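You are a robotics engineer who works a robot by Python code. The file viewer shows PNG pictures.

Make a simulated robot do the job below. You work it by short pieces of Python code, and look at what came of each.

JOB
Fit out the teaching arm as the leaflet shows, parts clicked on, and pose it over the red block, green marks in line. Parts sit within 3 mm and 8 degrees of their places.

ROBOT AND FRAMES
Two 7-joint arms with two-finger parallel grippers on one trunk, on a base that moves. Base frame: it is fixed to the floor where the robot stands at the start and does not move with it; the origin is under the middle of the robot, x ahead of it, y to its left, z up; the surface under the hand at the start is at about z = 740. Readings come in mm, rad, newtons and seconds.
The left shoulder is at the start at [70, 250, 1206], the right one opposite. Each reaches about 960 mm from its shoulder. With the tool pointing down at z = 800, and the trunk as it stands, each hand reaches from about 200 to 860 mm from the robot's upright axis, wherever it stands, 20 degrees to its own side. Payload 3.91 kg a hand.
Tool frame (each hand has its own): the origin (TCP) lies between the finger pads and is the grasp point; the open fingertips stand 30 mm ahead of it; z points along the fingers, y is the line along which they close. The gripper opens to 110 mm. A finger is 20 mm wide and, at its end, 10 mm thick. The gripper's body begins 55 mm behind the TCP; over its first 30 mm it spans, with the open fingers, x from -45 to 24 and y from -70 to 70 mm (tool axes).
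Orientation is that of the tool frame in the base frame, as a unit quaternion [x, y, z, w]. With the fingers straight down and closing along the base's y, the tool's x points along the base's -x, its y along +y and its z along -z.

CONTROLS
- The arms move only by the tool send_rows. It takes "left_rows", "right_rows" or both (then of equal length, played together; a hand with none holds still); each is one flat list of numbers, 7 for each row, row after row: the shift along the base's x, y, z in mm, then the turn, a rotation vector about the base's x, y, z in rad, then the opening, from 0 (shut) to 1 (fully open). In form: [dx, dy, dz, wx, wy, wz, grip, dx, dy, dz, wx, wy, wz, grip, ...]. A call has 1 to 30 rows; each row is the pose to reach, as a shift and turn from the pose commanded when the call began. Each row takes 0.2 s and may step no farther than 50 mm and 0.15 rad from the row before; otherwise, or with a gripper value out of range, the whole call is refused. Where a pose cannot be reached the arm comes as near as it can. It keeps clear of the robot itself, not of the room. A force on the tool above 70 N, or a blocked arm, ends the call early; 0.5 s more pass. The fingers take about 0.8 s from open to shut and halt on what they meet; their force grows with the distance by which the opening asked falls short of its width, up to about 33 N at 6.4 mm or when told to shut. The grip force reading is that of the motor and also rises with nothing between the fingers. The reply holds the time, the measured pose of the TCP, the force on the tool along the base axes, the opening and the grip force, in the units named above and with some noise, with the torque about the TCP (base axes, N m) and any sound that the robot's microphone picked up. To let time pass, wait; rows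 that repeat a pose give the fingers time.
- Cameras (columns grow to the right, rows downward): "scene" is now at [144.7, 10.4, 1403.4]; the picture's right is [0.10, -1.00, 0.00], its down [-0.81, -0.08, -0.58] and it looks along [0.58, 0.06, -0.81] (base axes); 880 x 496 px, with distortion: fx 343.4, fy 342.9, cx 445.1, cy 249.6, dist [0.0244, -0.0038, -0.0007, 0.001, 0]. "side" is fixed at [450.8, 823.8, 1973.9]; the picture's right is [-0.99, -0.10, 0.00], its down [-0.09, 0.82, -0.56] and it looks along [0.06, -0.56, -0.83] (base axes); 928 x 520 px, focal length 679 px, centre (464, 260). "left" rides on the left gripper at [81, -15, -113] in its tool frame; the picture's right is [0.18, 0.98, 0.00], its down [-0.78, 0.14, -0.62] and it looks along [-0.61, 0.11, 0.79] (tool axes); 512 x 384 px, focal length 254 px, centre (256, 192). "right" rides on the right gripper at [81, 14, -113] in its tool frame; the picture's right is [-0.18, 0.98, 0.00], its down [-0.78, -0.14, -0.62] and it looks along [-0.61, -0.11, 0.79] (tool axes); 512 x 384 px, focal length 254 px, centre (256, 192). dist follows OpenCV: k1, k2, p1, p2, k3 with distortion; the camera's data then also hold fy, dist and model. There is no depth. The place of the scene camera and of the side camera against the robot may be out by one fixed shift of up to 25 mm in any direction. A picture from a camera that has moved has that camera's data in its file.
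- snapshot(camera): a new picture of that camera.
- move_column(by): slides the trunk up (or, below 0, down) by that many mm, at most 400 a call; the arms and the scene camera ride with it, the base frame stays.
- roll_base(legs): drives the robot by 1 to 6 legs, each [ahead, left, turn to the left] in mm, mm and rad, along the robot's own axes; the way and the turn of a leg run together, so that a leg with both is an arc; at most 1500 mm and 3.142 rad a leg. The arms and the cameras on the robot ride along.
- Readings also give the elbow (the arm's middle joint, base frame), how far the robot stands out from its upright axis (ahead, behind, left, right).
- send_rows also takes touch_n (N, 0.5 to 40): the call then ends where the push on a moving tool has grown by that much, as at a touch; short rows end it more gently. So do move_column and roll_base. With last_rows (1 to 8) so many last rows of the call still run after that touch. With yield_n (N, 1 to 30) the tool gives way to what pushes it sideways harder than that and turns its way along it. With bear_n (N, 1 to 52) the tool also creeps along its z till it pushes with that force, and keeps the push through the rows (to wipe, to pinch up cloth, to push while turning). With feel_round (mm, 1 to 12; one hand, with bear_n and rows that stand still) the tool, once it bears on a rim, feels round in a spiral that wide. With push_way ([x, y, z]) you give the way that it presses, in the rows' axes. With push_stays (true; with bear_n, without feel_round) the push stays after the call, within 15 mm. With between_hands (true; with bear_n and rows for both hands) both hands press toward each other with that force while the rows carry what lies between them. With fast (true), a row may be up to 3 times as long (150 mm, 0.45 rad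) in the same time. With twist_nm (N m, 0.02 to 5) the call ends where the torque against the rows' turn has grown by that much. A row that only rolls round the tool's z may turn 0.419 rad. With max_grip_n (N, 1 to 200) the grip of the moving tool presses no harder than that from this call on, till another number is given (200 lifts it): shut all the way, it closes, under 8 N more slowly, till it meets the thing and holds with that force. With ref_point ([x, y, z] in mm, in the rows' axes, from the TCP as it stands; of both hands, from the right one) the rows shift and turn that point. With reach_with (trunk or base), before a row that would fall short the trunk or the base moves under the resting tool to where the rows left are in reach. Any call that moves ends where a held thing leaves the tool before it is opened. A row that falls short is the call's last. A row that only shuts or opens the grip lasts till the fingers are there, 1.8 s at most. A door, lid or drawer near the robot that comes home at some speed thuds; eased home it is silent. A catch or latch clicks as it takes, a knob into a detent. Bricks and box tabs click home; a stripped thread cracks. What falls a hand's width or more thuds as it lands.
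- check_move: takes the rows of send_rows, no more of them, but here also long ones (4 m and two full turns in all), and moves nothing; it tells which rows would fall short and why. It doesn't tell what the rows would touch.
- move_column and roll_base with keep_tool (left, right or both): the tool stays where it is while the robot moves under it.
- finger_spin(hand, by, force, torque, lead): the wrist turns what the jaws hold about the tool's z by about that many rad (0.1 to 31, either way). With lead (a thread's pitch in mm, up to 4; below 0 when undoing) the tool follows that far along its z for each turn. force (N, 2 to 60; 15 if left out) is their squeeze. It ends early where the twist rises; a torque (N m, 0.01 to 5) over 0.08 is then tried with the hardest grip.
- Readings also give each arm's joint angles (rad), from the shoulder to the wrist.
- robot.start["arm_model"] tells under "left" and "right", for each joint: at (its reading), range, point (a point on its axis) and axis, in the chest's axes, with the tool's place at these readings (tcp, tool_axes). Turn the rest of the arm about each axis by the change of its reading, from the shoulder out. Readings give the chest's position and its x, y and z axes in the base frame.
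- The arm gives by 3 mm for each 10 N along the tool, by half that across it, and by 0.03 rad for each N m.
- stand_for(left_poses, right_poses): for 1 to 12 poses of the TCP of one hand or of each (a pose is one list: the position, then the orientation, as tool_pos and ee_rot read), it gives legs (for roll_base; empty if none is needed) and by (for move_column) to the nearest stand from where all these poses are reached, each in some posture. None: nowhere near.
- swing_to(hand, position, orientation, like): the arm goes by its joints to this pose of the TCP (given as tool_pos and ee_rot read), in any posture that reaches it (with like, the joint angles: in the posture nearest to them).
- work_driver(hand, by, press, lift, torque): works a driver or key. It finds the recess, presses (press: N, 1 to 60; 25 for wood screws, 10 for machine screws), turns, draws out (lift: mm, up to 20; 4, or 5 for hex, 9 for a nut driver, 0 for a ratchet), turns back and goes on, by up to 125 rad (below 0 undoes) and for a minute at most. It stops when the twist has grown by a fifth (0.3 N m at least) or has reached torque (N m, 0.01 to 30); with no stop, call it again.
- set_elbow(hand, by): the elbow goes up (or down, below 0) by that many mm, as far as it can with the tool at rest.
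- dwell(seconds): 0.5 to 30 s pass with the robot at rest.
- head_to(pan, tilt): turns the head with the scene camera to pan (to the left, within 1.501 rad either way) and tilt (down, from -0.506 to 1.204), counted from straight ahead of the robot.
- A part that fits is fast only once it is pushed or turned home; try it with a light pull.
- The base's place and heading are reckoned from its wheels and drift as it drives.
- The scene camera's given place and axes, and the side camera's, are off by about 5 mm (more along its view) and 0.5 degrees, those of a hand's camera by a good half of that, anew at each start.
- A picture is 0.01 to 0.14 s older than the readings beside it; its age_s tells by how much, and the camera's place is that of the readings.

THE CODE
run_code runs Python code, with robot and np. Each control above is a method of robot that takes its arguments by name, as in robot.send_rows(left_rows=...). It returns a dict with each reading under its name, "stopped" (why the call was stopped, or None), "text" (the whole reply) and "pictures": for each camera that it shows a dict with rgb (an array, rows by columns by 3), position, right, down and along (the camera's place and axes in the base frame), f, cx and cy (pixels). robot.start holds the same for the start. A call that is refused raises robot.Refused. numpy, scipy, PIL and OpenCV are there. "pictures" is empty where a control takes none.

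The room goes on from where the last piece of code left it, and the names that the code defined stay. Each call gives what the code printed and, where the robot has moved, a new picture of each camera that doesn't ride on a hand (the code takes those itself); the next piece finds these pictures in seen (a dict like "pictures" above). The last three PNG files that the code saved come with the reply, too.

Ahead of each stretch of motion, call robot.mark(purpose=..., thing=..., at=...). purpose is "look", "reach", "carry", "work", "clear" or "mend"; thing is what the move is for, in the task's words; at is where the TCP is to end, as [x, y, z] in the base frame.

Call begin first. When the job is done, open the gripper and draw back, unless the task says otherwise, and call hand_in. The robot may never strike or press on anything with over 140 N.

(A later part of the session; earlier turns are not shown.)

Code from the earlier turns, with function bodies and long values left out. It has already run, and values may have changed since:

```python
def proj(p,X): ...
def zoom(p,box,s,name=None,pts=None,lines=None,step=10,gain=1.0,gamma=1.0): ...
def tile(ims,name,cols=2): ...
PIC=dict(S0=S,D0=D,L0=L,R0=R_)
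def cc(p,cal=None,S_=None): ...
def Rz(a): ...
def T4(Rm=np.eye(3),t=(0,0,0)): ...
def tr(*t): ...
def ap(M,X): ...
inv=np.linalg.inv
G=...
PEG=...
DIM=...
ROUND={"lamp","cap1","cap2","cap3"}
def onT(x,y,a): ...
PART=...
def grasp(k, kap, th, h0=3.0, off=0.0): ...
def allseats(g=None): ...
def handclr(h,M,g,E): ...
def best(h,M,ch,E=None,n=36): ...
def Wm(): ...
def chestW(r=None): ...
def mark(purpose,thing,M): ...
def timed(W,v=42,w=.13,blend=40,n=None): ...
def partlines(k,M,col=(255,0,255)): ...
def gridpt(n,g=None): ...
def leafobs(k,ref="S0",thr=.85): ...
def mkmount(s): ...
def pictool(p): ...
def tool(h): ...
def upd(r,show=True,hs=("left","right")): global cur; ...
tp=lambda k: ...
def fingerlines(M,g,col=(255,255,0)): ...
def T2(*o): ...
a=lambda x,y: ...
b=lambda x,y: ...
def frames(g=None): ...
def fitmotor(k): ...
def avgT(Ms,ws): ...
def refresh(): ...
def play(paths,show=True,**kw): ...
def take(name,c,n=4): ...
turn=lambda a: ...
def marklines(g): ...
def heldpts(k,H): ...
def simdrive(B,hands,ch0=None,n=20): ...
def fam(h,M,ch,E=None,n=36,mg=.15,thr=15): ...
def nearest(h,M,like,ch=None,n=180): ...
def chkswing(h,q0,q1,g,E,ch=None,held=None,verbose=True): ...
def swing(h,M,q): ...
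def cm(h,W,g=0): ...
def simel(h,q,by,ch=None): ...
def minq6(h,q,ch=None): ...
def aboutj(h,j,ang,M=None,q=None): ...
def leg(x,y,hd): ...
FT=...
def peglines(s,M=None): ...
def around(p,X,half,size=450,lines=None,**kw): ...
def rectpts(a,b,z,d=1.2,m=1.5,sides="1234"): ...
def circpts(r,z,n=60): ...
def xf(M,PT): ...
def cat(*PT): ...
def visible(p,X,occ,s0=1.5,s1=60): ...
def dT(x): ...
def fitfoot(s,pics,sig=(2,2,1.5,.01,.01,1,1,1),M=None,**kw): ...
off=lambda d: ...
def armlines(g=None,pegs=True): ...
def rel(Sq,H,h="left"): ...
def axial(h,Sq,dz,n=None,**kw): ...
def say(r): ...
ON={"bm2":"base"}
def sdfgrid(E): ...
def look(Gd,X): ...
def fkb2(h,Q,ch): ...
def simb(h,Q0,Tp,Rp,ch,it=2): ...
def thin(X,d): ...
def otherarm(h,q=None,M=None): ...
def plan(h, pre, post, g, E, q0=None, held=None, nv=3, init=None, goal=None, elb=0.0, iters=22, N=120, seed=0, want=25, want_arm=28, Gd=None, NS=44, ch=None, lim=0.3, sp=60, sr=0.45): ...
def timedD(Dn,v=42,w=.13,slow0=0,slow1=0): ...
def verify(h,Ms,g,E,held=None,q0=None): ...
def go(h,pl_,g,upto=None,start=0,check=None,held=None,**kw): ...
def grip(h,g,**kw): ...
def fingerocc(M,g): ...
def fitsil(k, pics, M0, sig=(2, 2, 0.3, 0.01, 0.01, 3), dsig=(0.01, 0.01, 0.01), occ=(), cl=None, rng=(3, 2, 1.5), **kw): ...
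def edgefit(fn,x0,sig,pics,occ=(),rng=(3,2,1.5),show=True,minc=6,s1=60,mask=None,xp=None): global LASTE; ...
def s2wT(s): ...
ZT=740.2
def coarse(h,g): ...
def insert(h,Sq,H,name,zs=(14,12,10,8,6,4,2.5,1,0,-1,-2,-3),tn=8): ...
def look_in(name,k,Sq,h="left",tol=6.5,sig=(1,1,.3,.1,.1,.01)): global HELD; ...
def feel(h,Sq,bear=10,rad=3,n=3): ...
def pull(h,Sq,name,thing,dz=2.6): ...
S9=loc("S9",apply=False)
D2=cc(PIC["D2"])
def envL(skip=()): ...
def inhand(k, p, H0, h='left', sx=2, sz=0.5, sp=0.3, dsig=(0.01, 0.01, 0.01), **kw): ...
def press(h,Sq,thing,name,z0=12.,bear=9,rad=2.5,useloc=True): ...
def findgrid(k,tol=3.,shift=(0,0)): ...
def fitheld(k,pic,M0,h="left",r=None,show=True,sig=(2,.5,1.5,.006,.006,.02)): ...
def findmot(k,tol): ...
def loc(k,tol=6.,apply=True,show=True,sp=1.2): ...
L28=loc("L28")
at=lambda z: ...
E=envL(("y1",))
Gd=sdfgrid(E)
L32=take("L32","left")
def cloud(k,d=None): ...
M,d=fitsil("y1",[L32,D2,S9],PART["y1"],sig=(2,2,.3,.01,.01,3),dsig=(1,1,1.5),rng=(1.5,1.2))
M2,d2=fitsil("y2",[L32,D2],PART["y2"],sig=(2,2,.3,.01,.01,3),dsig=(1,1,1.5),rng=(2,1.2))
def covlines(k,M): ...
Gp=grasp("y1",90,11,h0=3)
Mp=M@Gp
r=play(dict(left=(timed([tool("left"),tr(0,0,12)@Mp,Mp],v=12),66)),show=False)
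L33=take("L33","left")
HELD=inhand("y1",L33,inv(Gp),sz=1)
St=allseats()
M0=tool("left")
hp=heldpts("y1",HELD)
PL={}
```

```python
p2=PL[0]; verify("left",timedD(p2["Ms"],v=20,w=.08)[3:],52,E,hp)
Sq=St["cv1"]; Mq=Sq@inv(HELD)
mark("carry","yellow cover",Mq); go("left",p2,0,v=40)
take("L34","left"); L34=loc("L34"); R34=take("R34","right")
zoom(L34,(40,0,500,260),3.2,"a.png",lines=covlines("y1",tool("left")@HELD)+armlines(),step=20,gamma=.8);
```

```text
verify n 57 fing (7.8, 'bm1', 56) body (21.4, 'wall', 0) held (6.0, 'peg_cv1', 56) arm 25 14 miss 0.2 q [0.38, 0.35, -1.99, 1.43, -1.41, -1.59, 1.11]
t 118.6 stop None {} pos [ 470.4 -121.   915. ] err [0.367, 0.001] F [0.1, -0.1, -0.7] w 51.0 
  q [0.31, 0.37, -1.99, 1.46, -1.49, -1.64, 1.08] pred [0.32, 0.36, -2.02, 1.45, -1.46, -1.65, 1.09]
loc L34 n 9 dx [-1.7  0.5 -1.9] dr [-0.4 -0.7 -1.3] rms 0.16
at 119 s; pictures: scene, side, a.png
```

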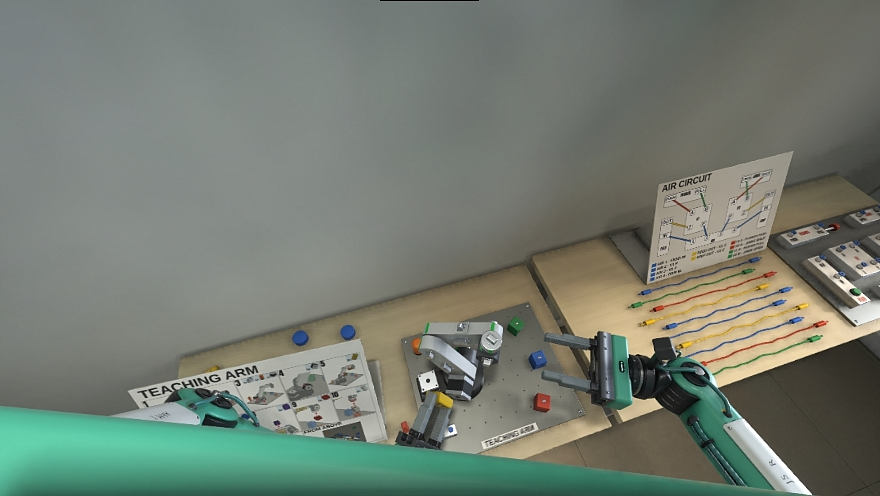

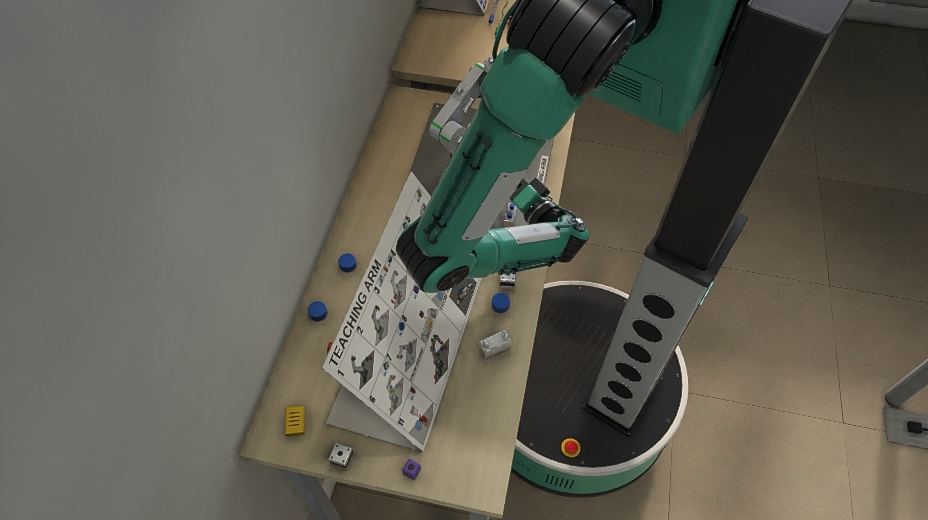

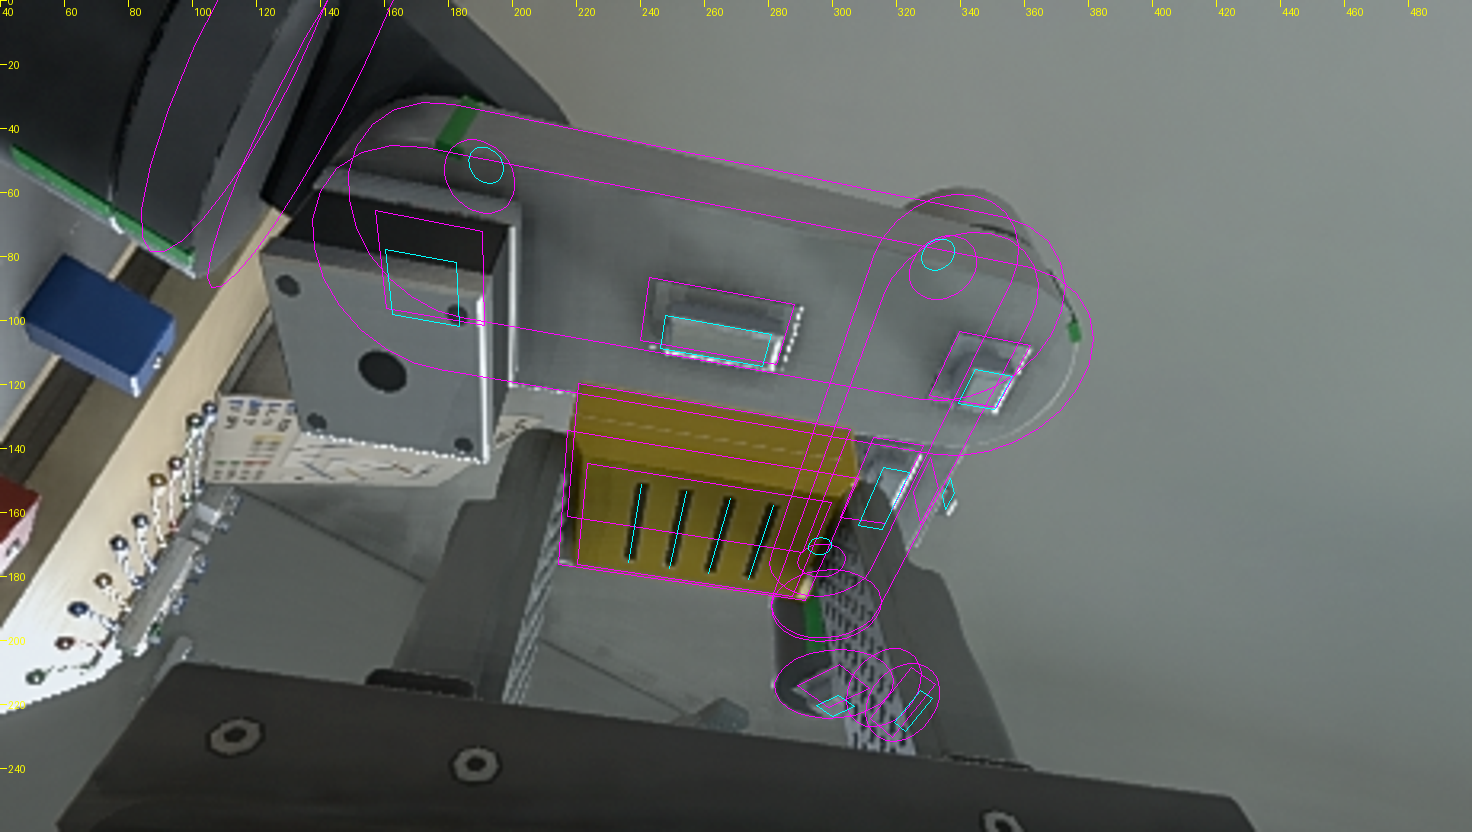

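```python
L29=cc(PIC["L29"]); L30=cc(PIC["L30"])
FT.update(cv1=(38,16),cv2=(38,16),elm=(20,20),wrm=(20,20)); PEG.update(cv1=(30,8),cv2=(30,8),elm=(12,12),wrm=(12,12)); G["c1"]=70.5
Mc,x=fitfoot("cv1",[L34,L28,L29,L30],sig=(2,2,1,.3,.3,1,2,2),rng=(2.5,1.5,1.2),minc=3)
Me,x=fitfoot("elm",[L34],sig=(2,2,.5,.3,.3,1,2,2),rng=(2.5,1.5,1.2),minc=3)
tile([around(L34,Mc[:3,3],28,520,lines=peglines("cv1",Mc),gamma=.8),around(L28,ap(Mc,[-12,0,0]),22,520,lines=peglines("cv1",Mc),gamma=.8),around(L34,Me[:3,3],22,520,lines=peglines("elm",Me),gamma=.8)],"a.png",3)
print([(np.round(proj(L34,X)[0]-[u,v],1).tolist()) for X,u,v in findmot("L34",2)],len(findgrid("L34",1.5)))
```

```text
edge [0.55, -0.16, -1.1, -0.01, -0.01, -0.3, -0.75, -0.91] +- [0.15, 0.79, 0.39, 0.3, 0.3, 0.5, 0.32, 1.56] n [53, 29, 23, 20] med 0.2
edge [0.56, -1.1, 0.06, -0.0, -0.0, 0.04, 0.16, -0.07] +- [0.37, 0.42, 0.49, 0.3, 0.3, 0.88, 0.57, 0.65] n [38] med 0.15
[[0.0, 0.1], [0.1, 0.1], [0.1, 0.1], [-0.1, -0.1], [-0.1, -0.2]] 4
at 119 s; pictures: a.png
```

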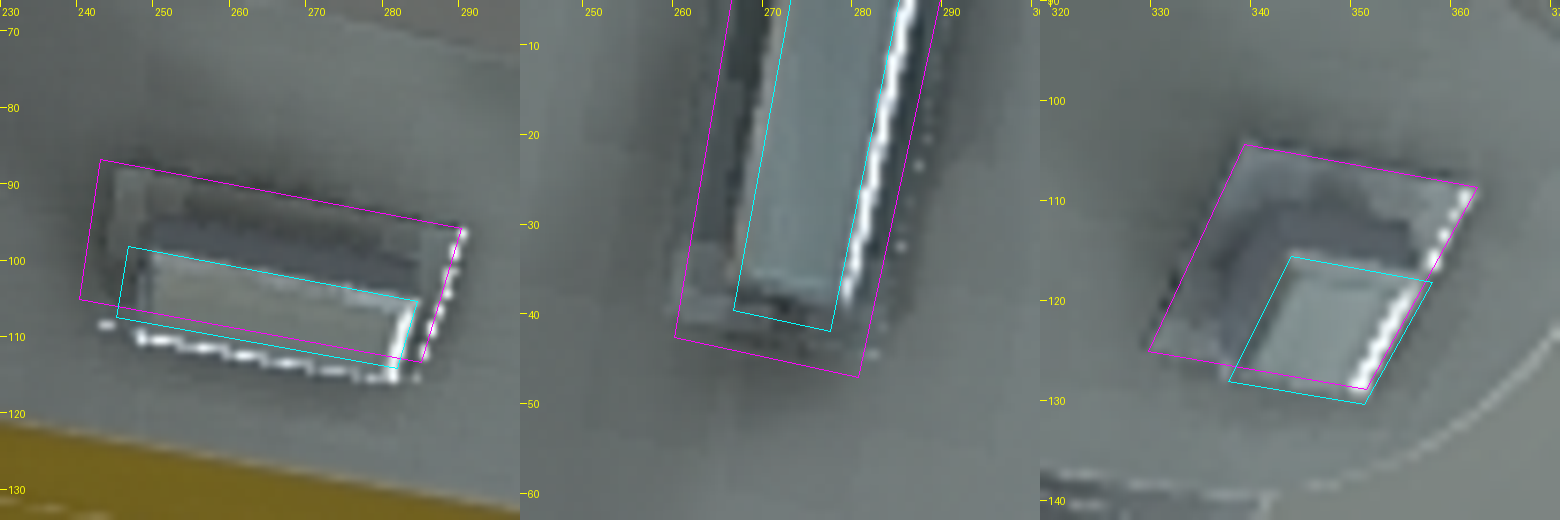

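```python
FT.update(cv1=(36,18),cv2=(36,18)); PEG.update(cv1=(28,10),cv2=(28,10)); G["c1"]=72.
M0c=allseats()["cv1"]@tr(0,-1.,0)
Mc,x=fitfoot("cv1",[L34,L28,L29,L30],M=M0c,sig=(2,2,.5,.3,.3,1,.4,.4),rng=(1.5,1.2),minc=3)
tile([around(L34,Mc[:3,3],28,520,lines=peglines("cv1",Mc),gamma=.8),around(L28,ap(Mc,[-12,0,0]),22,520,lines=peglines("cv1",Mc),gamma=.8),around(L30,ap(Mc,[-12,0,0]),22,520,lines=peglines("cv1",Mc),gamma=.8)],"a.png",3)
print(ap(inv(frames()["up"]),Mc[:3,3]),ap(inv(frames()["up"]),Me[:3,3]),ap(inv(frames()["up"]),PART["bm1"][:3,3]))
```

```text
edge [-0.37, 0.18, -0.51, -0.01, -0.0, -0.11, -0.12, -1.06] +- [0.12, 0.09, 0.32, 0.3, 0.3, 0.41, 0.23, 0.12] n [61, 48, 58, 52] med 0.26
[ 71.6 -28.5  -0.8] [140.6 -29.1  -1.1] [  0.4 -30.2  -0.1]
at 119 s; pictures: a.png
```

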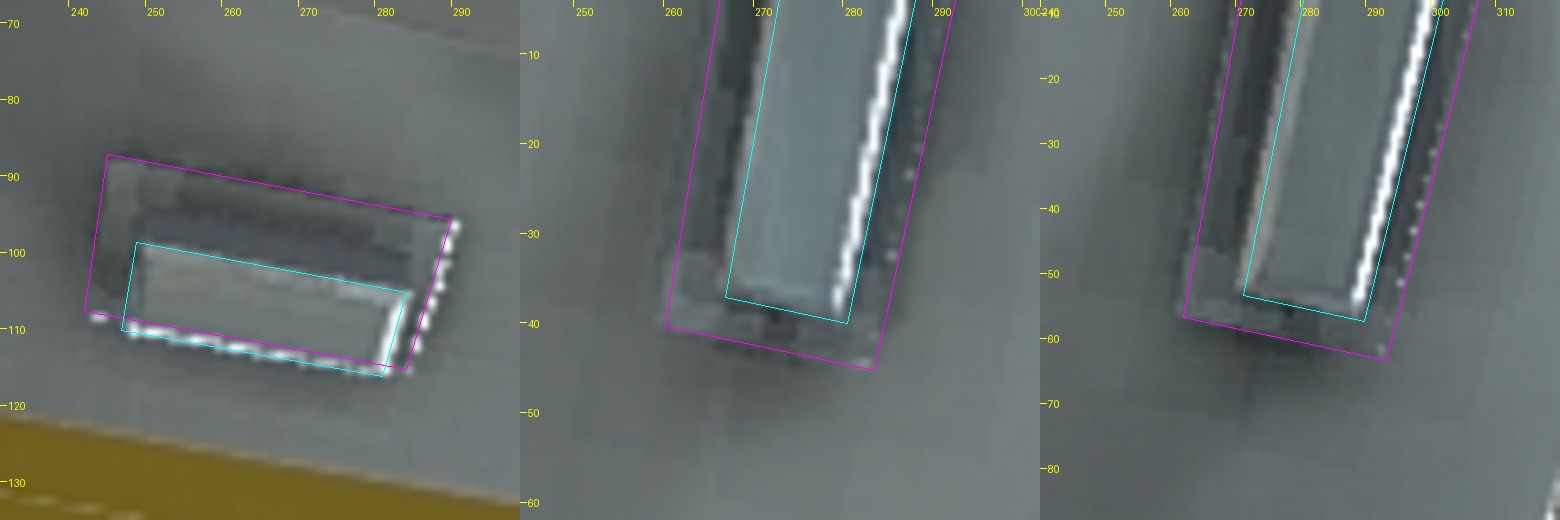

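```python
FT.update(cv1=(36,17),cv2=(36,17)); PEG.update(cv1=(28,9),cv2=(28,9))
Sq=Mc@tr(.4,-.2,0); HELD=inhand("y1",L34,HELD,sx=1,sz=.5)
at=lambda z:Sq@tr(0,0,z)@inv(HELD); mark("carry","yellow cover",at(1))
play(dict(left=(timed([tool("left"),at(35),at(16)],v=18),0)),show=False)
take("L35","left"); L35=loc("L35"); rel(Sq,HELD)
r=press("left",Sq,"yellow cover","L36")
if r.get("heard"): pull("left",Sq,"L37","yellow cover",2.6)
zoom(cc(PIC["L36"]),(60,0,460,260),3,"a.png",lines=covlines("y1",Wm()@PIC["L36"]["T"]["left"]@HELD)+armlines(),step=20,gamma=.8);
```

```text
edge [0.12, -0.1, -0.41, 0.21, -0.02, -0.04, 0.0, -0.0, -0.0] +- [0.12, 0.25, 0.3, 0.28, 0.1, 0.14, 0.01, 0.01, 0.01] n [158] med 0.24
held [ 2.5  0.2 33.9] was [ 2.5  0.  33.5] dim [51.8 33.6 17.2]
loc L35 n 5 dx [-0.7  0.6 -1.2] dr [-0.2  0.5 -0.4] rms 0.15
  in seat [ 0.4 -0.  17. ] [ 0.1 -0.   0.1] F [-0.4 -0.7 -0. ] T [0.02, -0.0, 0.01]
{'left_mean force': [-2.49, 3.08, -0.91], 'right_mean force': [0.0, -0.1, 0.23], 'the left tool went since the first touch': [0.7, -0.3, -0.3], 'heard': 'snap', 'stopped in row 2 (left hand)': 'it sank and bears again, or is held from two sides; the commanded pose is now the measured one'} 123.2 stopped in row 2 (left hand): it sank and bears again, or is held from two sides; the commanded pose is now the measured one
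  in seat [-0.2  0.4  2. ] [-0.3  0.2 -0. ] F [ 3.3 -1.7  2.5] T [-0.0, -0.02, -0.03]
t 123.6 heard None stop 
  in seat [-0.4  0.2  1.8] [-0.1  0.2 -0.1] F [-1.  -0.1 -1.3] T [-0.01, 0.07, 0.01]
at 124 s; pictures: scene, side, a.png
```

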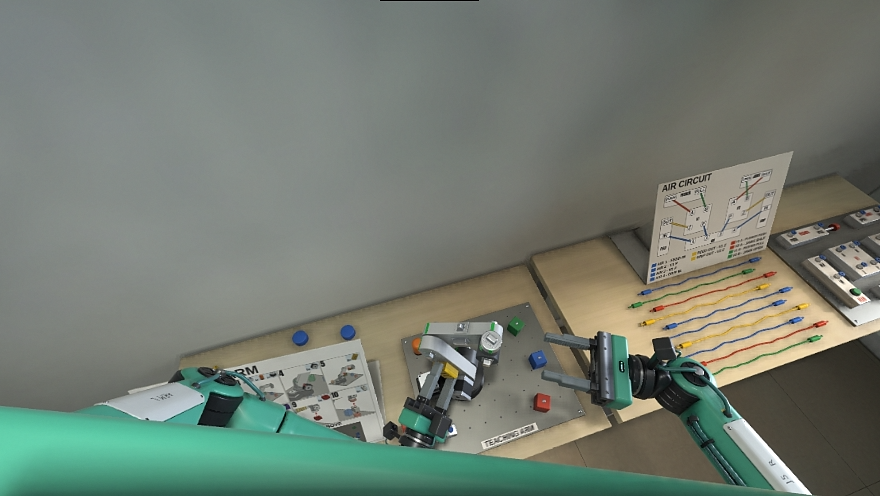

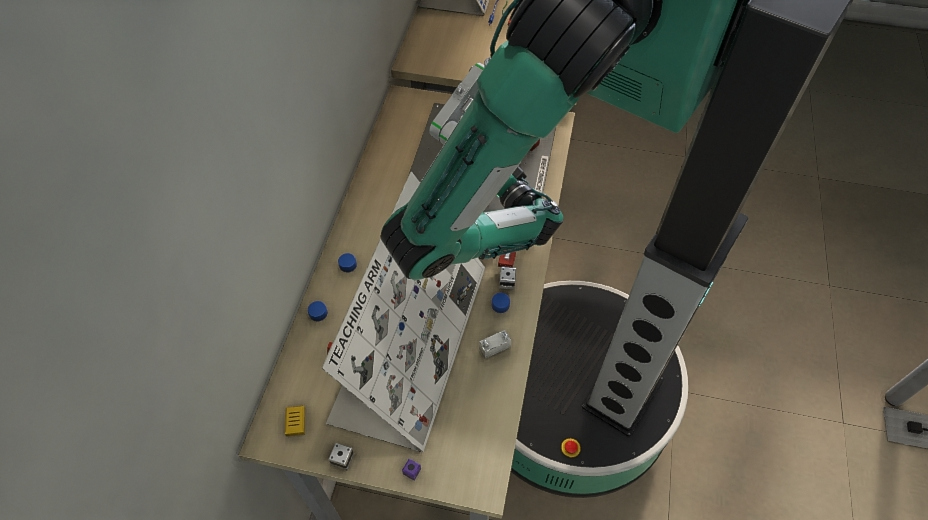

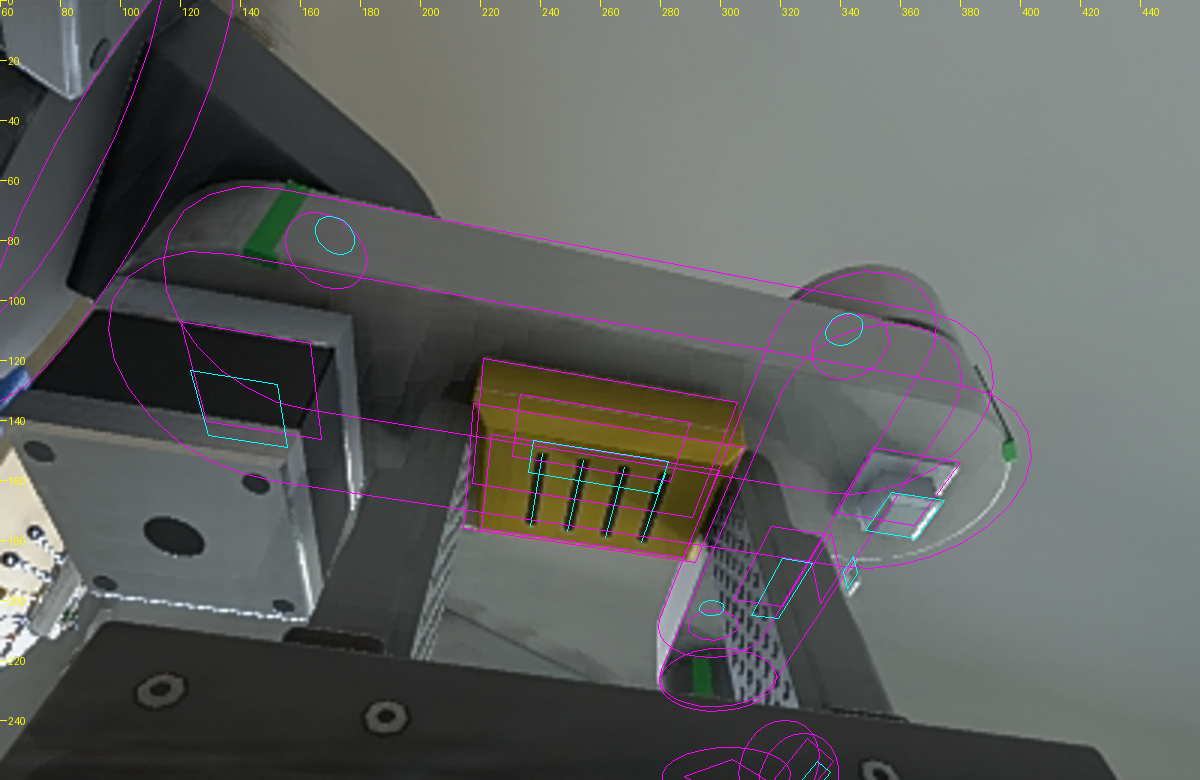

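```python
pull("left",Sq,"L37","yellow cover",2.)
PART["y1"]=tool("left")@HELD; ON["y1"]="cv1"; G.update(a1=119.6,ur=27.)
St=allseats(); E=envL(("y2",)); E2=envL(("y2","peg_cv2"))
for th in(0,10,20,30,-20,-30):
    kp=0 if th>=0 else 180; Mp=PART["y2"]@grasp("y2",kp,th); row=[(handclr("left",tr(0,0,z)@Mp,48,E)[1],int(best("left",tr(0,0,z)@Mp,chestW(),E,72)[0])) for z in(0,25)]
    print(th,row,[handclr("left",St["cv2"]@grasp("y2",k2,th),40,{k:v for k,v in E2.items() if k!="fo"}) for k2 in(0,180)])
```

```text
t 124.1 heard None stop 
  in seat [0.1 0.8 2.4] [-0.1  0.2 -0.1] F [ 0.1 -1.9 -6.3] T [-0.04, 0.06, -0.01]
0 [((10.3, 'wall'), 30), ((10.3, 'wall'), 30)] [((11.0, 'peg_pur'), (45.0, 'y1')), ((11.0, 'peg_pur'), (45.0, 'y1'))]
10 [((14.8, 'wall'), 30), ((14.8, 'wall'), 36)] [((11.0, 'peg_pur'), (38.7, 'peg_wrm')), ((13.5, 'peg_pur'), (35.6, 'y1'))]
20 [((19.3, 'wall'), 35), ((19.3, 'wall'), 44)] [((11.0, 'peg_pur'), (28.2, 'peg_wrm')), ((14.8, 'peg_pur'), (26.1, 'y1'))]
30 [((23.8, 'wall'), 45), ((23.8, 'wall'), 55)] [((11.1, 'peg_pur'), (16.2, 'o_hand')), ((14.8, 'peg_pur'), (16.9, 'y1'))]
-20 [((19.3, 'wall'), 35), ((19.3, 'wall'), 44)] [((14.8, 'peg_pur'), (26.1, 'y1')), ((11.0, 'peg_pur'), (28.2, 'peg_wrm'))]
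-30 [((23.8, 'wall'), 45), ((23.8, 'wall'), 55)] [((14.8, 'peg_pur'), (16.9, 'y1')), ((11.1, 'peg_pur'), (18.6, 'peg_wrm'))]
at 124 s; pictures: scene, side
```

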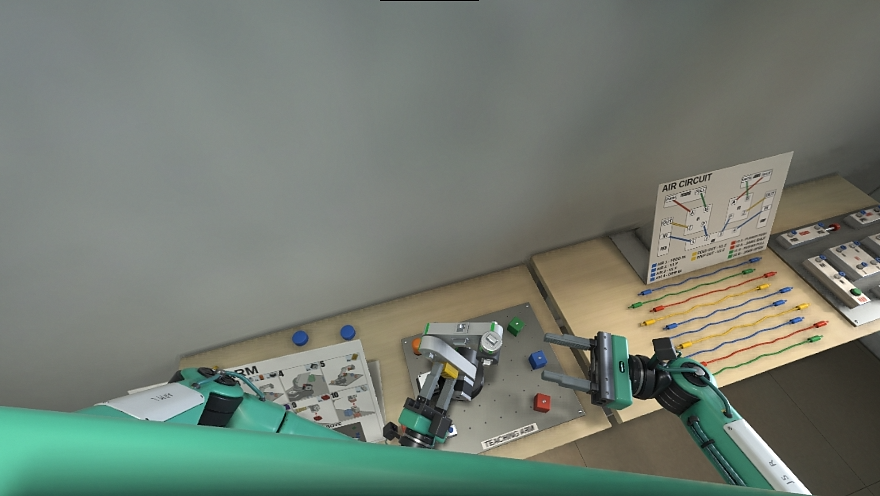

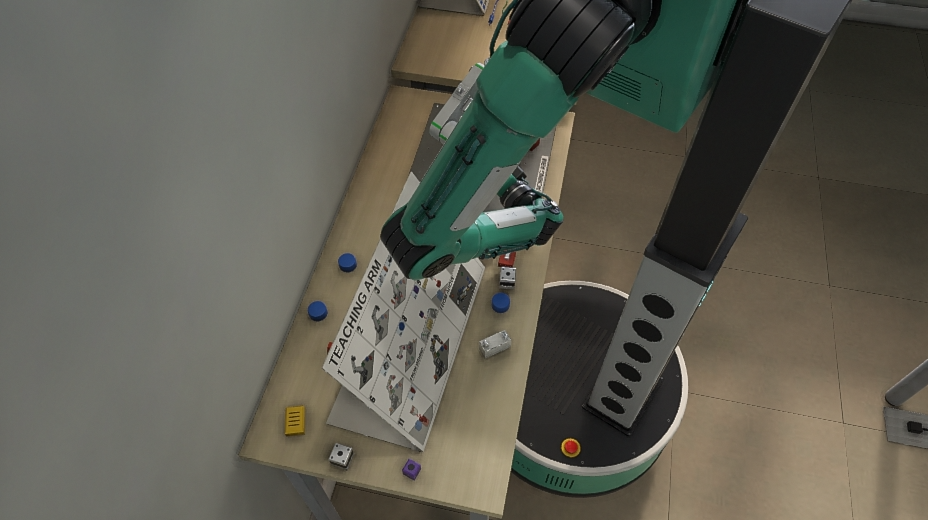

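```python
Gd=sdfgrid(E); M0=tool("left"); Gp=grasp("y2",0,15,h0=3); Mp=PART["y2"]@Gp; hp=heldpts("y2",inv(Gp)); ax_=St["cv1"][:3,2]
p1=plan("left",[M0,tr(*(ax_*45))@M0],[tr(0,0,25)@Mp,Mp],50,E,Gd=Gd,nv=4,init=dict(via=[(430,100,920),(520,430,950),(720,560,900),(800,480,820)]),iters=40,want=26,want_arm=28,sp=35,sr=.3,NS=56)
Mq=St["cv2"]@T4(Rz(180))@Gp; ax2=St["cv2"][:3,2]
p2=plan("left",[Mp,tr(0,0,28)@Mp],[tr(*(ax2*65))@Mq,tr(*(ax2*16))@Mq],34,E,Gd=Gd,q0=p1["Q"][-1],held=hp,nv=4,init=dict(via=[(780,500,860),(660,520,980),(500,300,1020),(430,50,1010)]),iters=40,want=26,want_arm=28,sp=35,sr=.3,NS=56)
verify("left",timedD(p1["Ms"],v=20,w=.08)[4:],50,E)
```

```text
{'c': 8.0, 'hand': 17, 'short': 0, 'arm': 28, 'armend': 29, 'self': 78, 'lim': 0.36, 'j': 6, 'err': 1.3, 'Lq': 3.9, 'Lt': 917, 'La': 1.9, 'minq6': 0.0} elbow by 0 q [0.45, 1.08, -1.65, 0.91, -0.48, 0.43, 1.26]
{'c': 8.7, 'hand': 21, 'short': 0, 'arm': 39, 'armend': 145, 'self': 96, 'lim': 0.61, 'j': 2, 'err': 1.9, 'Lq': 5.2, 'Lt': 953, 'La': 1.7, 'minq6': 0.39} elbow by 0 q [-0.24, 0.36, -1.0, 1.72, 1.07, 0.8, -2.08]
verify n 45 fing (2.9, 'table', 44) body (17.0, 'wall', 42) held None arm 28 38 miss 0.1 q [0.45, 1.08, -1.65, 0.91, -0.48, 0.43, 1.26]
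at 124 s; pictures: none, as the robot has not moved
```

```python
import inspect
print(G); print(PEG); print(FT); print(DIM); print(ON)
print(np.round(tool("left"),2)); print(np.round(tool("right"),2))
print(p1.keys(), len(p1["Ms"]))
```

```text
{'x0': 551.1108490447807, 'y0': -224.94000426628705, 'zp': 747.0400654784374, 'psi': -96.39167738557718, 'hs': 109.7, 'yaw': -30.0, 'a1': 119.6, 'a2': 30.5, 'a3': 84.0, 'roll': -35.0, 'L1': 140.0, 'L2': 130.0, 'uf': -29.0, 'ub': -2.0, 'ur': 27.0, 'ff': 2.0, 'fb': 26.0, 'fr': 22.0, 'wf': -39.0, 'wr': 22.0, 'wy': -20.0, 'wl': 50.0, 'wcr': 18.0, 'ph': 9.2, 'bx': -88.8, 'bz': 32.1, 'lx': np.float64(-90.01292620842676), 'ly': np.float64(104.80972425308629), 'sx': -79.7, 'sy': -110.0, 'c1': 72.0, 'c2': 65.0, 'pu': 75.0, 'ax': 0.0, 'ay': -5.0}
{'base': (16, 16), 'lamp': (12, 12), 'sw': (30, 8), 'shm': (16, 16), 'cv1': (28, 9), 'elm': (12, 12), 'cv2': (28, 9), 'wrm': (12, 12), 'shc': (10, 10), 'elc': (10, 10), 'wrc': (10, 10), 'pur': (8, 8), 'fl': (18, 8), 'wh': (18, 8), 'fa': (12, 5), 'fb': (12, 5)}
{'base': (24.4, 24.4), 'lamp': (20, 20), 'sw': (40, 16), 'shm': (24.4, 24.4), 'cv1': (36, 17), 'elm': (20, 20), 'cv2': (36, 17), 'wrm': (20, 20), 'shc': (20, 20), 'elc': (20, 20), 'wrc': (20, 20), 'pur': (17, 17), 'fl': (28, 16), 'wh': (28, 16), 'fa': (14, 8), 'fb': (14, 8)}
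{'bm1': (42, 42, 42), 'bm2': (42, 42, 42), 'sm1': (32, 32, 33.5), 'sm2': (32, 32, 33.5), 'lamp': (29.6, 29.6, 55.3), 'sw': (49.5, 21.5, 38), 'y1': (51.8, 33.6, 17.2), 'y2': (51.8, 33.6, 17.2), 'cap1': (38, 38, 18), 'cap2': (38, 38, 18), 'cap3': (38, 38, 18), 'pur': (24, 24, 26), 'fl': (38, 34, 12), 'wh': (60, 26, 24), 'f1': (22, 14, 44), 'f2': (22, 14, 44)}
{'bm2': 'base', 'lamp': 'lamp', 'sw': 'sw', 'bm1': 'shm', 'y1': 'cv1'}
[[   0.7    0.3    0.7  517.6]
 [   0.6    0.4   -0.7 -154.2]
 [  -0.5    0.9    0.1  917.1]
 [   0.     0.     0.     1. ]]
[[   0.     0.8    0.6  433.5]
 [  -0.    -0.6    0.8 -342.9]
 [   1.    -0.    -0.  1081.6]
 [   0.     0.     0.     1. ]]
dict_keys(['Ms', 'Q', 'by', 'info', 'npost', 'c']) 61
at 124 s; pictures: none, as the robot has not moved
```

```python
mark("clear","yellow cover",p1["Ms"][3]); grip("left",56.5)
mark("reach","second yellow cover",Mp)
r=go("left",p1,(56.5,48))
take("L38","left"); p=cc(PIC["L38"])
My,d=fitsil("y2",[p],PART["y2"],sig=(3,3,.3,.01,.01,4),rng=(6,3,2))
print(My[:3,3],np.degrees(np.arctan2(My[1,0],My[0,0])),d, "was",PART["y2"][:3,3],np.degrees(np.arctan2(PART["y2"][1,0],PART["y2"][0,0])))
tile([zoom(p,(0,0,512,384),1.3,step=50),around(p,ap(My,[0,0,8]),50,size=500,lines=partlines("y2",My))],"/tmp/a.png")
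```

```text
grip left 56.1 0.1 F [0.4, -1.1, 0.3] T [-0.02, -0.02, 0.03] None None
t 131.8 stop None {} pos [810.5 385.7 800.2] err [4.204, 0.004] F [-0.6, -0.1, -0.2] w 48.5 
  q [0.45, 1.18, -1.62, 1.06, -0.61, 0.39, 1.38] pred [0.5, 1.16, -1.7, 1.02, -0.52, 0.4, 1.33]
edge [0.96, 0.61, -0.33, -0.0, -0.0, 0.04, -0.0, -0.0, -0.0] +- [0.2, 0.08, 0.25, 0.01, 0.01, 0.27, 0.01, 0.01, 0.01] n [184] med 0.22
[813.8 378.  739.8] 102.73245687587627 [51.8 33.6 17.2] was [814.6 377.2 740.1] 102.69275774538953
at 132 s; pictures: scene, side, a.png
```

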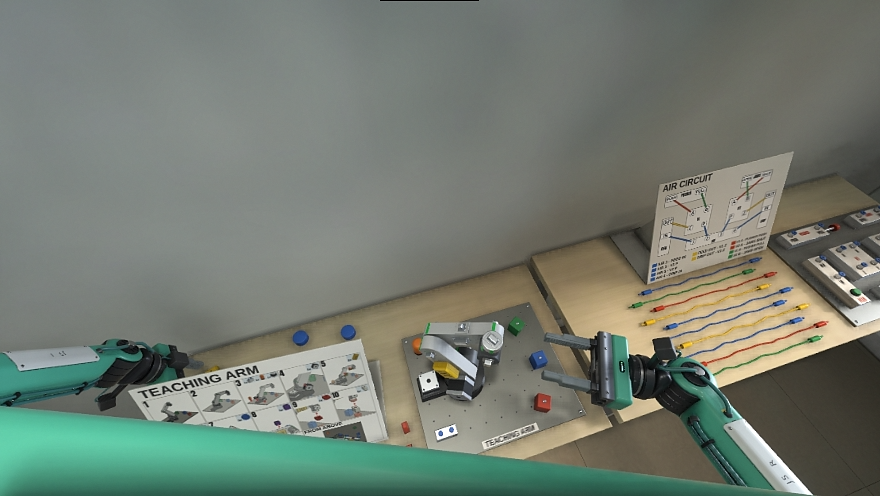

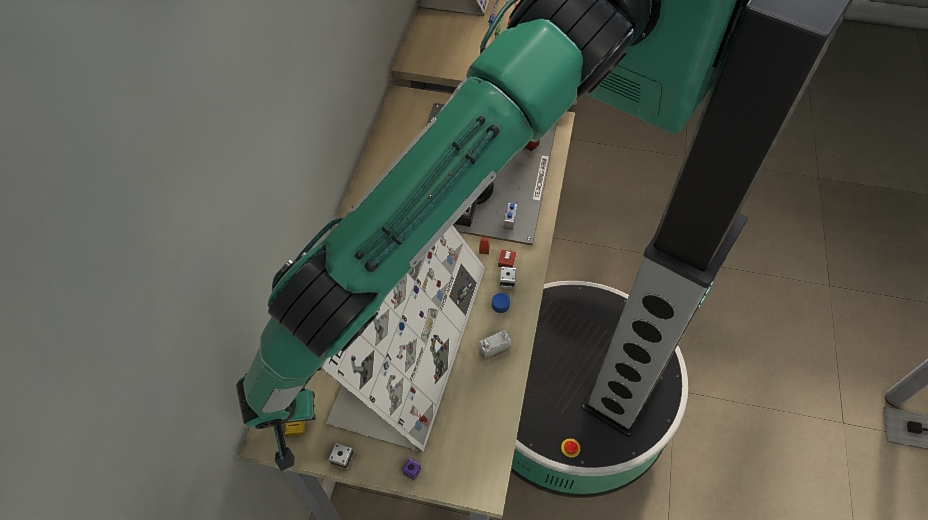

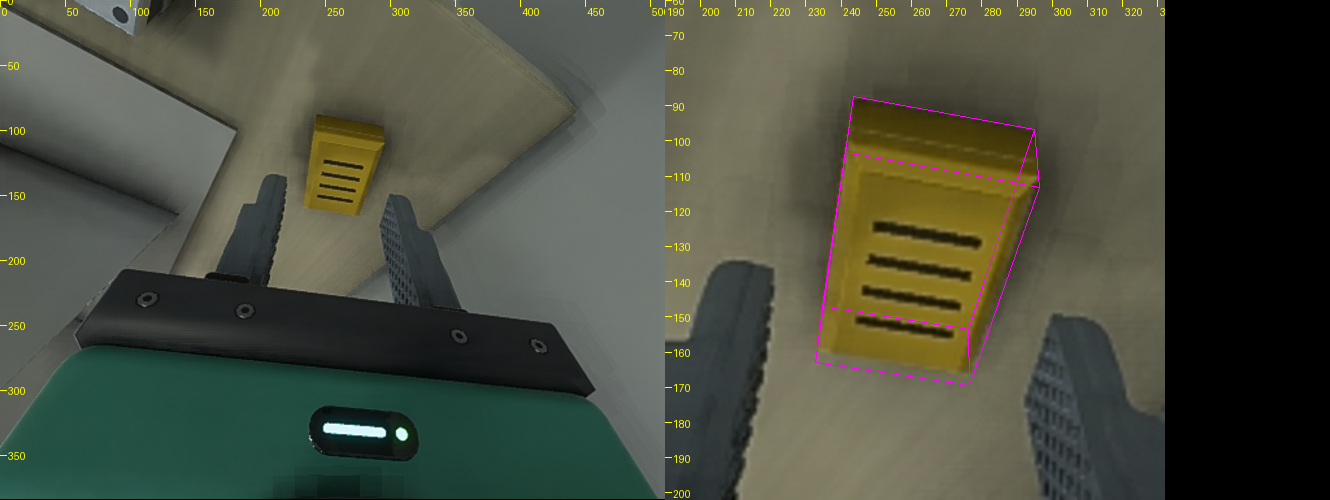

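```python
My[2,3]=ZT; PART["y2"]=My; Mp=My@Gp
print(Mp[:3,3], tool("left")[:3,3], (inv(tool("left"))@Mp)[:3,3])
mark("reach","second yellow cover",Mp)
r=play({"left":(timed([tool("left"),Mp],v=14,n=4),48)},show=False); say(r); print(tool("left")[:3,3]-Mp[:3,3],r["left_wrist_force"])
r=grip("left",0)
take("L39","left"); p=cc(PIC["L39"])
HELD=inhand("y2",p,inv(tool("left"))@My,sz=1)
print(np.round(HELD,2)); print(np.round(inv(Gp),2))
around(p,ap(My,[0,0,8]),50,size=500,lines=partlines("y2",tool("left")@HELD),name="/tmp/a.png")
```

```text
[812.6 383.4 774.8] [810.5 385.7 800.2] [ 4.   1.5 25.3]
t 132.9 heard None stop 
[ 0.7 -0.8  0.4] [-0.4, 0.2, 0.7]
grip left 33.1 33.1 F [0.3, 0.7, 0.2] T [0.0, -0.02, 0.01] None None
edge [-0.12, -0.49, 0.48, 0.01, -0.15, -0.02, -0.0, 0.0, -0.0] +- [0.32, 0.1, 0.34, 0.1, 0.26, 0.13, 0.01, 0.01, 0.01] n [142] med 0.18
held [ 4.5  0.1 34.5] was [ 4.8 -0.4 34.9] dim [51.8 33.6 17.2]
[[ 1.   0.  -0.3  4.5]
 [ 0.  -1.  -0.   0.1]
 [-0.3  0.  -1.  34.5]
 [ 0.   0.   0.   1. ]]
[[ 1.   0.  -0.3  3.6]
 [-0.  -1.  -0.  -0. ]
 [-0.3 -0.  -1.  34.8]
 [ 0.   0.   0.   1. ]]
at 134 s; pictures: scene, side, a.png
```

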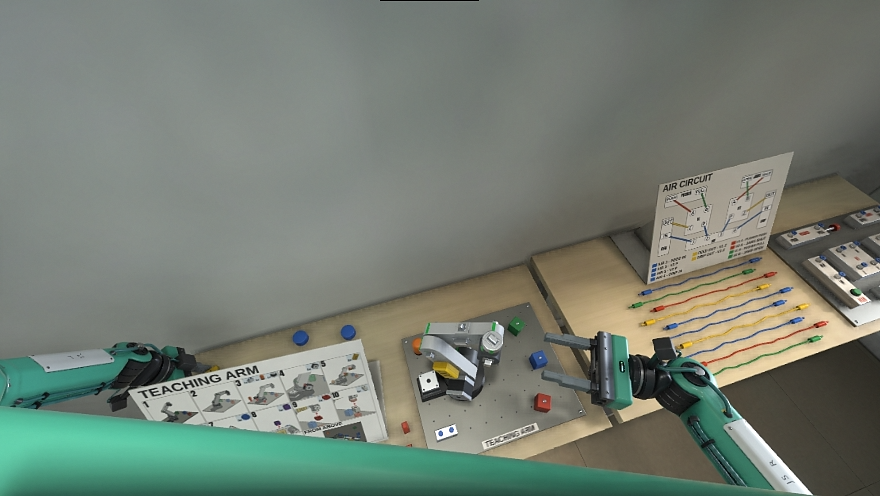

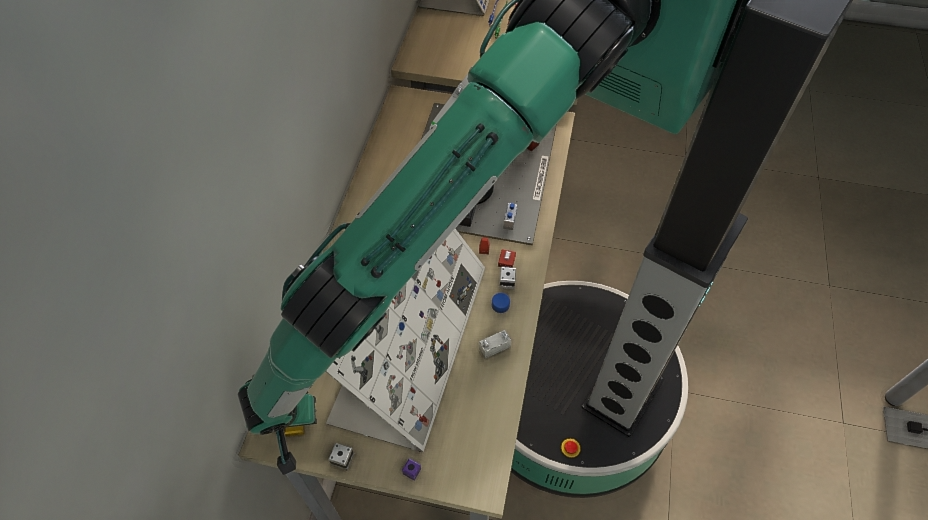

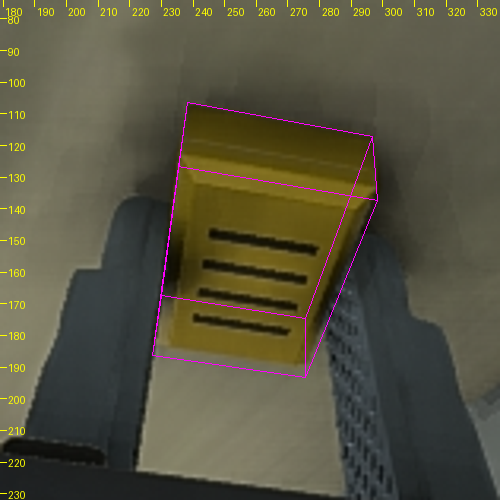

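```python
Sq=allseats()["cv2"]@T4(Rz(180)); at=lambda z:Sq@tr(0,0,z)@inv(HELD)
E=envL(skip=("y2",)); Gd=sdfgrid(E); hp=heldpts("y2",HELD)
print("final", at(1)[:3,3], handclr("left",at(1),33,E), handclr("left",at(1),42,E))
M0=tool("left"); 
res=[]
for sd in range(3):
    res.append(plan("left",[M0,tr(0,0,25)@M0],[at(65),at(1)],33,E,Gd=Gd,held=hp,nv=4,init=dict(via=[(780,500,860),(660,520,980),(500,300,1020),(430,50,1010)]),iters=28,seed=sd))
p2=min(res,key=lambda a:a["c"]); n=len(p2["Ms"])-p2["npost"]
verify("left",p2["Ms"][3:n],33,E,hp,q0=p2["Q"][2]); print(np.round([M[:3,3] for M in p2["Ms"][::4]]))
```

```text
final [ 529.4 -190.6 1009.1] ((3.8, 'fo'), (32.8, 'y1')) ((3.8, 'fo'), (31.8, 'y1'))
{'c': 8.9, 'hand': 21, 'short': 0, 'arm': 35, 'armend': 135, 'self': 97, 'lim': 0.59, 'j': 2, 'err': 1.8, 'Lq': 5.3, 'Lt': 968, 'La': 1.7, 'minq6': 0.41} elbow by 0 q [-0.23, 0.34, -0.97, 1.71, 1.05, 0.75, -2.06]
{'c': 8.8, 'hand': 21, 'short': 0, 'arm': 35, 'armend': 134, 'self': 71, 'lim': 0.38, 'j': 1, 'err': 2.0, 'Lq': 5.2, 'Lt': 974, 'La': 1.7, 'minq6': 0.4} elbow by 0 q [-0.4, 0.19, -0.71, 1.71, 0.66, 0.57, -1.81]
{'c': 8.8, 'hand': 21, 'short': 0, 'arm': 35, 'armend': 134, 'self': 67, 'lim': 0.35, 'j': 1, 'err': 2.0, 'Lq': 5.2, 'Lt': 971, 'La': 1.7, 'minq6': 0.41} elbow by 0 q [-0.42, 0.17, -0.69, 1.71, 0.61, 0.56, -1.78]
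verify n 44 fing (26.2, 'leaf', 20) body (16.9, 'wall', 0) held (23.6, 'leaf', 26) arm 39 0 miss 0.1 q [-0.51, 0.25, -0.76, 1.75, 0.63, 0.67, -1.82]
[[ 813.  383.  775.]
 [ 811.  384.  808.]
 [ 768.  406.  833.]
 [ 702.  440.  854.]
 [ 646.  464.  879.]
 [ 605.  457.  896.]
 [ 578.  405.  898.]
 [ 562.  322.  896.]
 [ 548.  230.  906.]
 [ 528.  123.  932.]
 [ 495.  -10.  970.]
 [ 472. -126. 1004.]
 [ 512. -178. 1009.]]
at 134 s; pictures: none, as the robot has not moved
```

```python
p2=res[0]; n=len(p2["Ms"])-p2["npost"]
verify("left",p2["Ms"][3:n],33,E,hp,q0=p2["Q"][2])
mark("carry","second yellow cover",at(1))
r=go("left",p2,0)
take("L40","left"); loc("L40"); p=cc(PIC["L40"])
take("R40","right"); loc("R40")
H2=inhand("y2",p,HELD,sx=.5,sz=.3)
tile([zoom(p,(0,0,512,384),1.5,step=50,lines=armlines()),around(p,Sq[:3,3],45,size=570,lines=peglines("cv2"))],"/tmp/a.png")
```

```text
verify n 44 fing (28.3, 'table', 0) body (16.9, 'wall', 0) held (24.4, 'leaf', 12) arm 39 0 miss 0.2 q [-0.32, 0.39, -1.04, 1.75, 1.01, 0.85, -2.07]
t 140.2 stop None {} pos [ 478.1 -153.9 1009.7] err [1.348, 0.004] F [-0.2, -0.4, -0.3] w 33.1 
  q [-0.33, 0.39, -1.02, 1.76, 0.98, 0.84, -2.07] pred [-0.33, 0.39, -1.02, 1.75, 0.99, 0.84, -2.06]
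loc L40 n 0 dx [0. 0. 0.] dr [0. 0. 0.] rms 0.0
loc R40 n 0 dx [0. 0. 0.] dr [0. 0. 0.] rms 0.0
edge [-0.42, -0.0, 0.1, 0.0, -0.01, 0.03, -0.0, -0.0, 0.0] +- [0.21, 0.1, 0.22, 0.1, 0.25, 0.13, 0.01, 0.01, 0.01] n [141] med 0.21
held [ 4.1  0.1 34.5] was [ 4.5  0.1 34.5] dim [51.8 33.6 17.2]
at 140 s; pictures: scene, side, a.png
```

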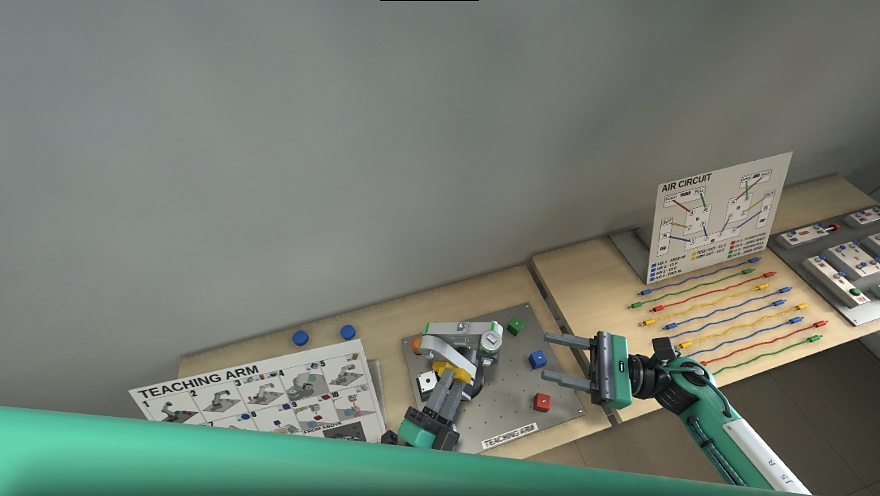

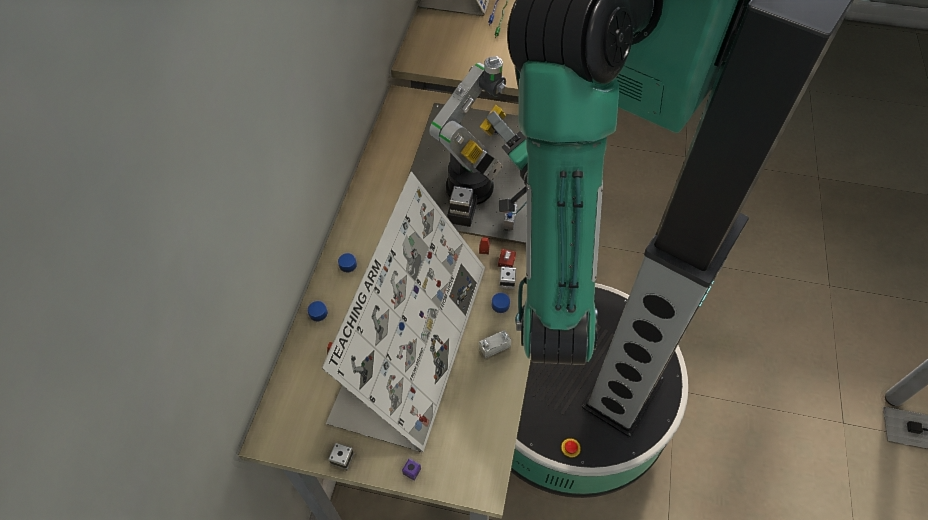

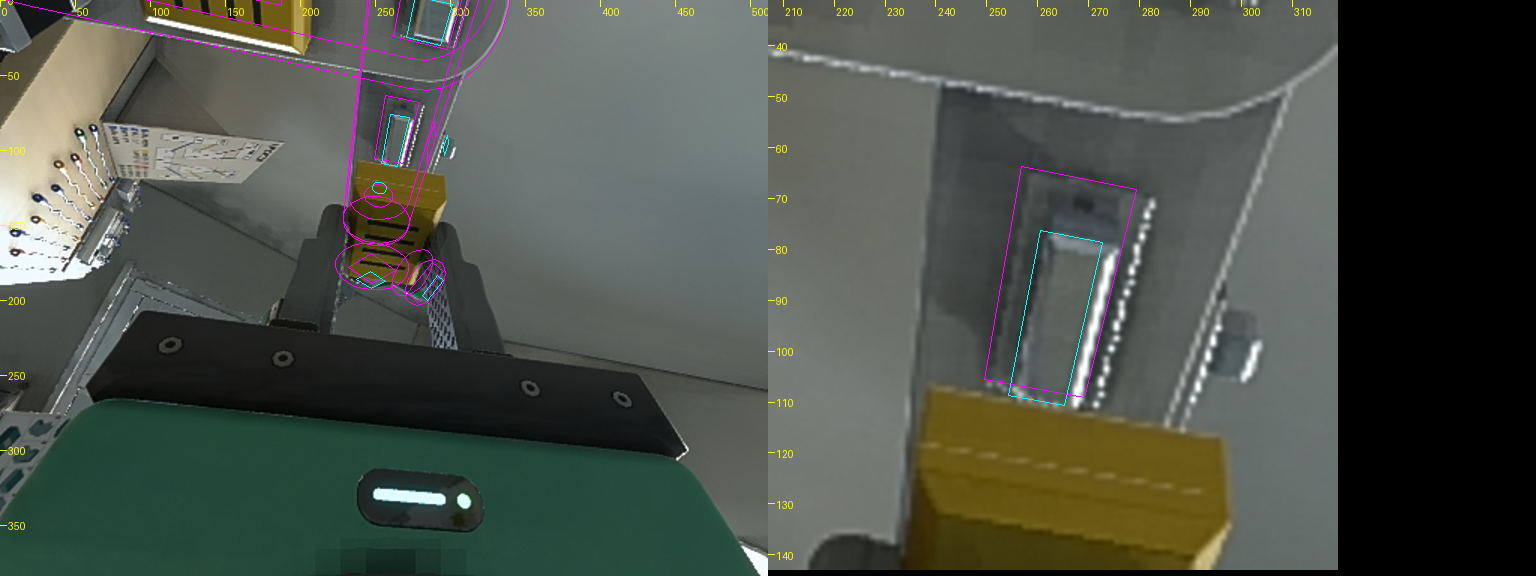

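```python
pr=cc(PIC["R40"])
tile([zoom(pr,(0,0,512,384),1.5,step=50,lines=armlines()),zoom(pr,(180,40,380,190),3.8,step=10,gain=1.3)],"/tmp/a.png")
tile([around(p,Sq[:3,3],28,size=700,gain=2.0),around(p,allseats()["elm"][:3,3],22,size=700,gain=2.0,lines=peglines("elm"))],"/tmp/b.png")
```

```text
at 140 s; pictures: a.png, b.png
```

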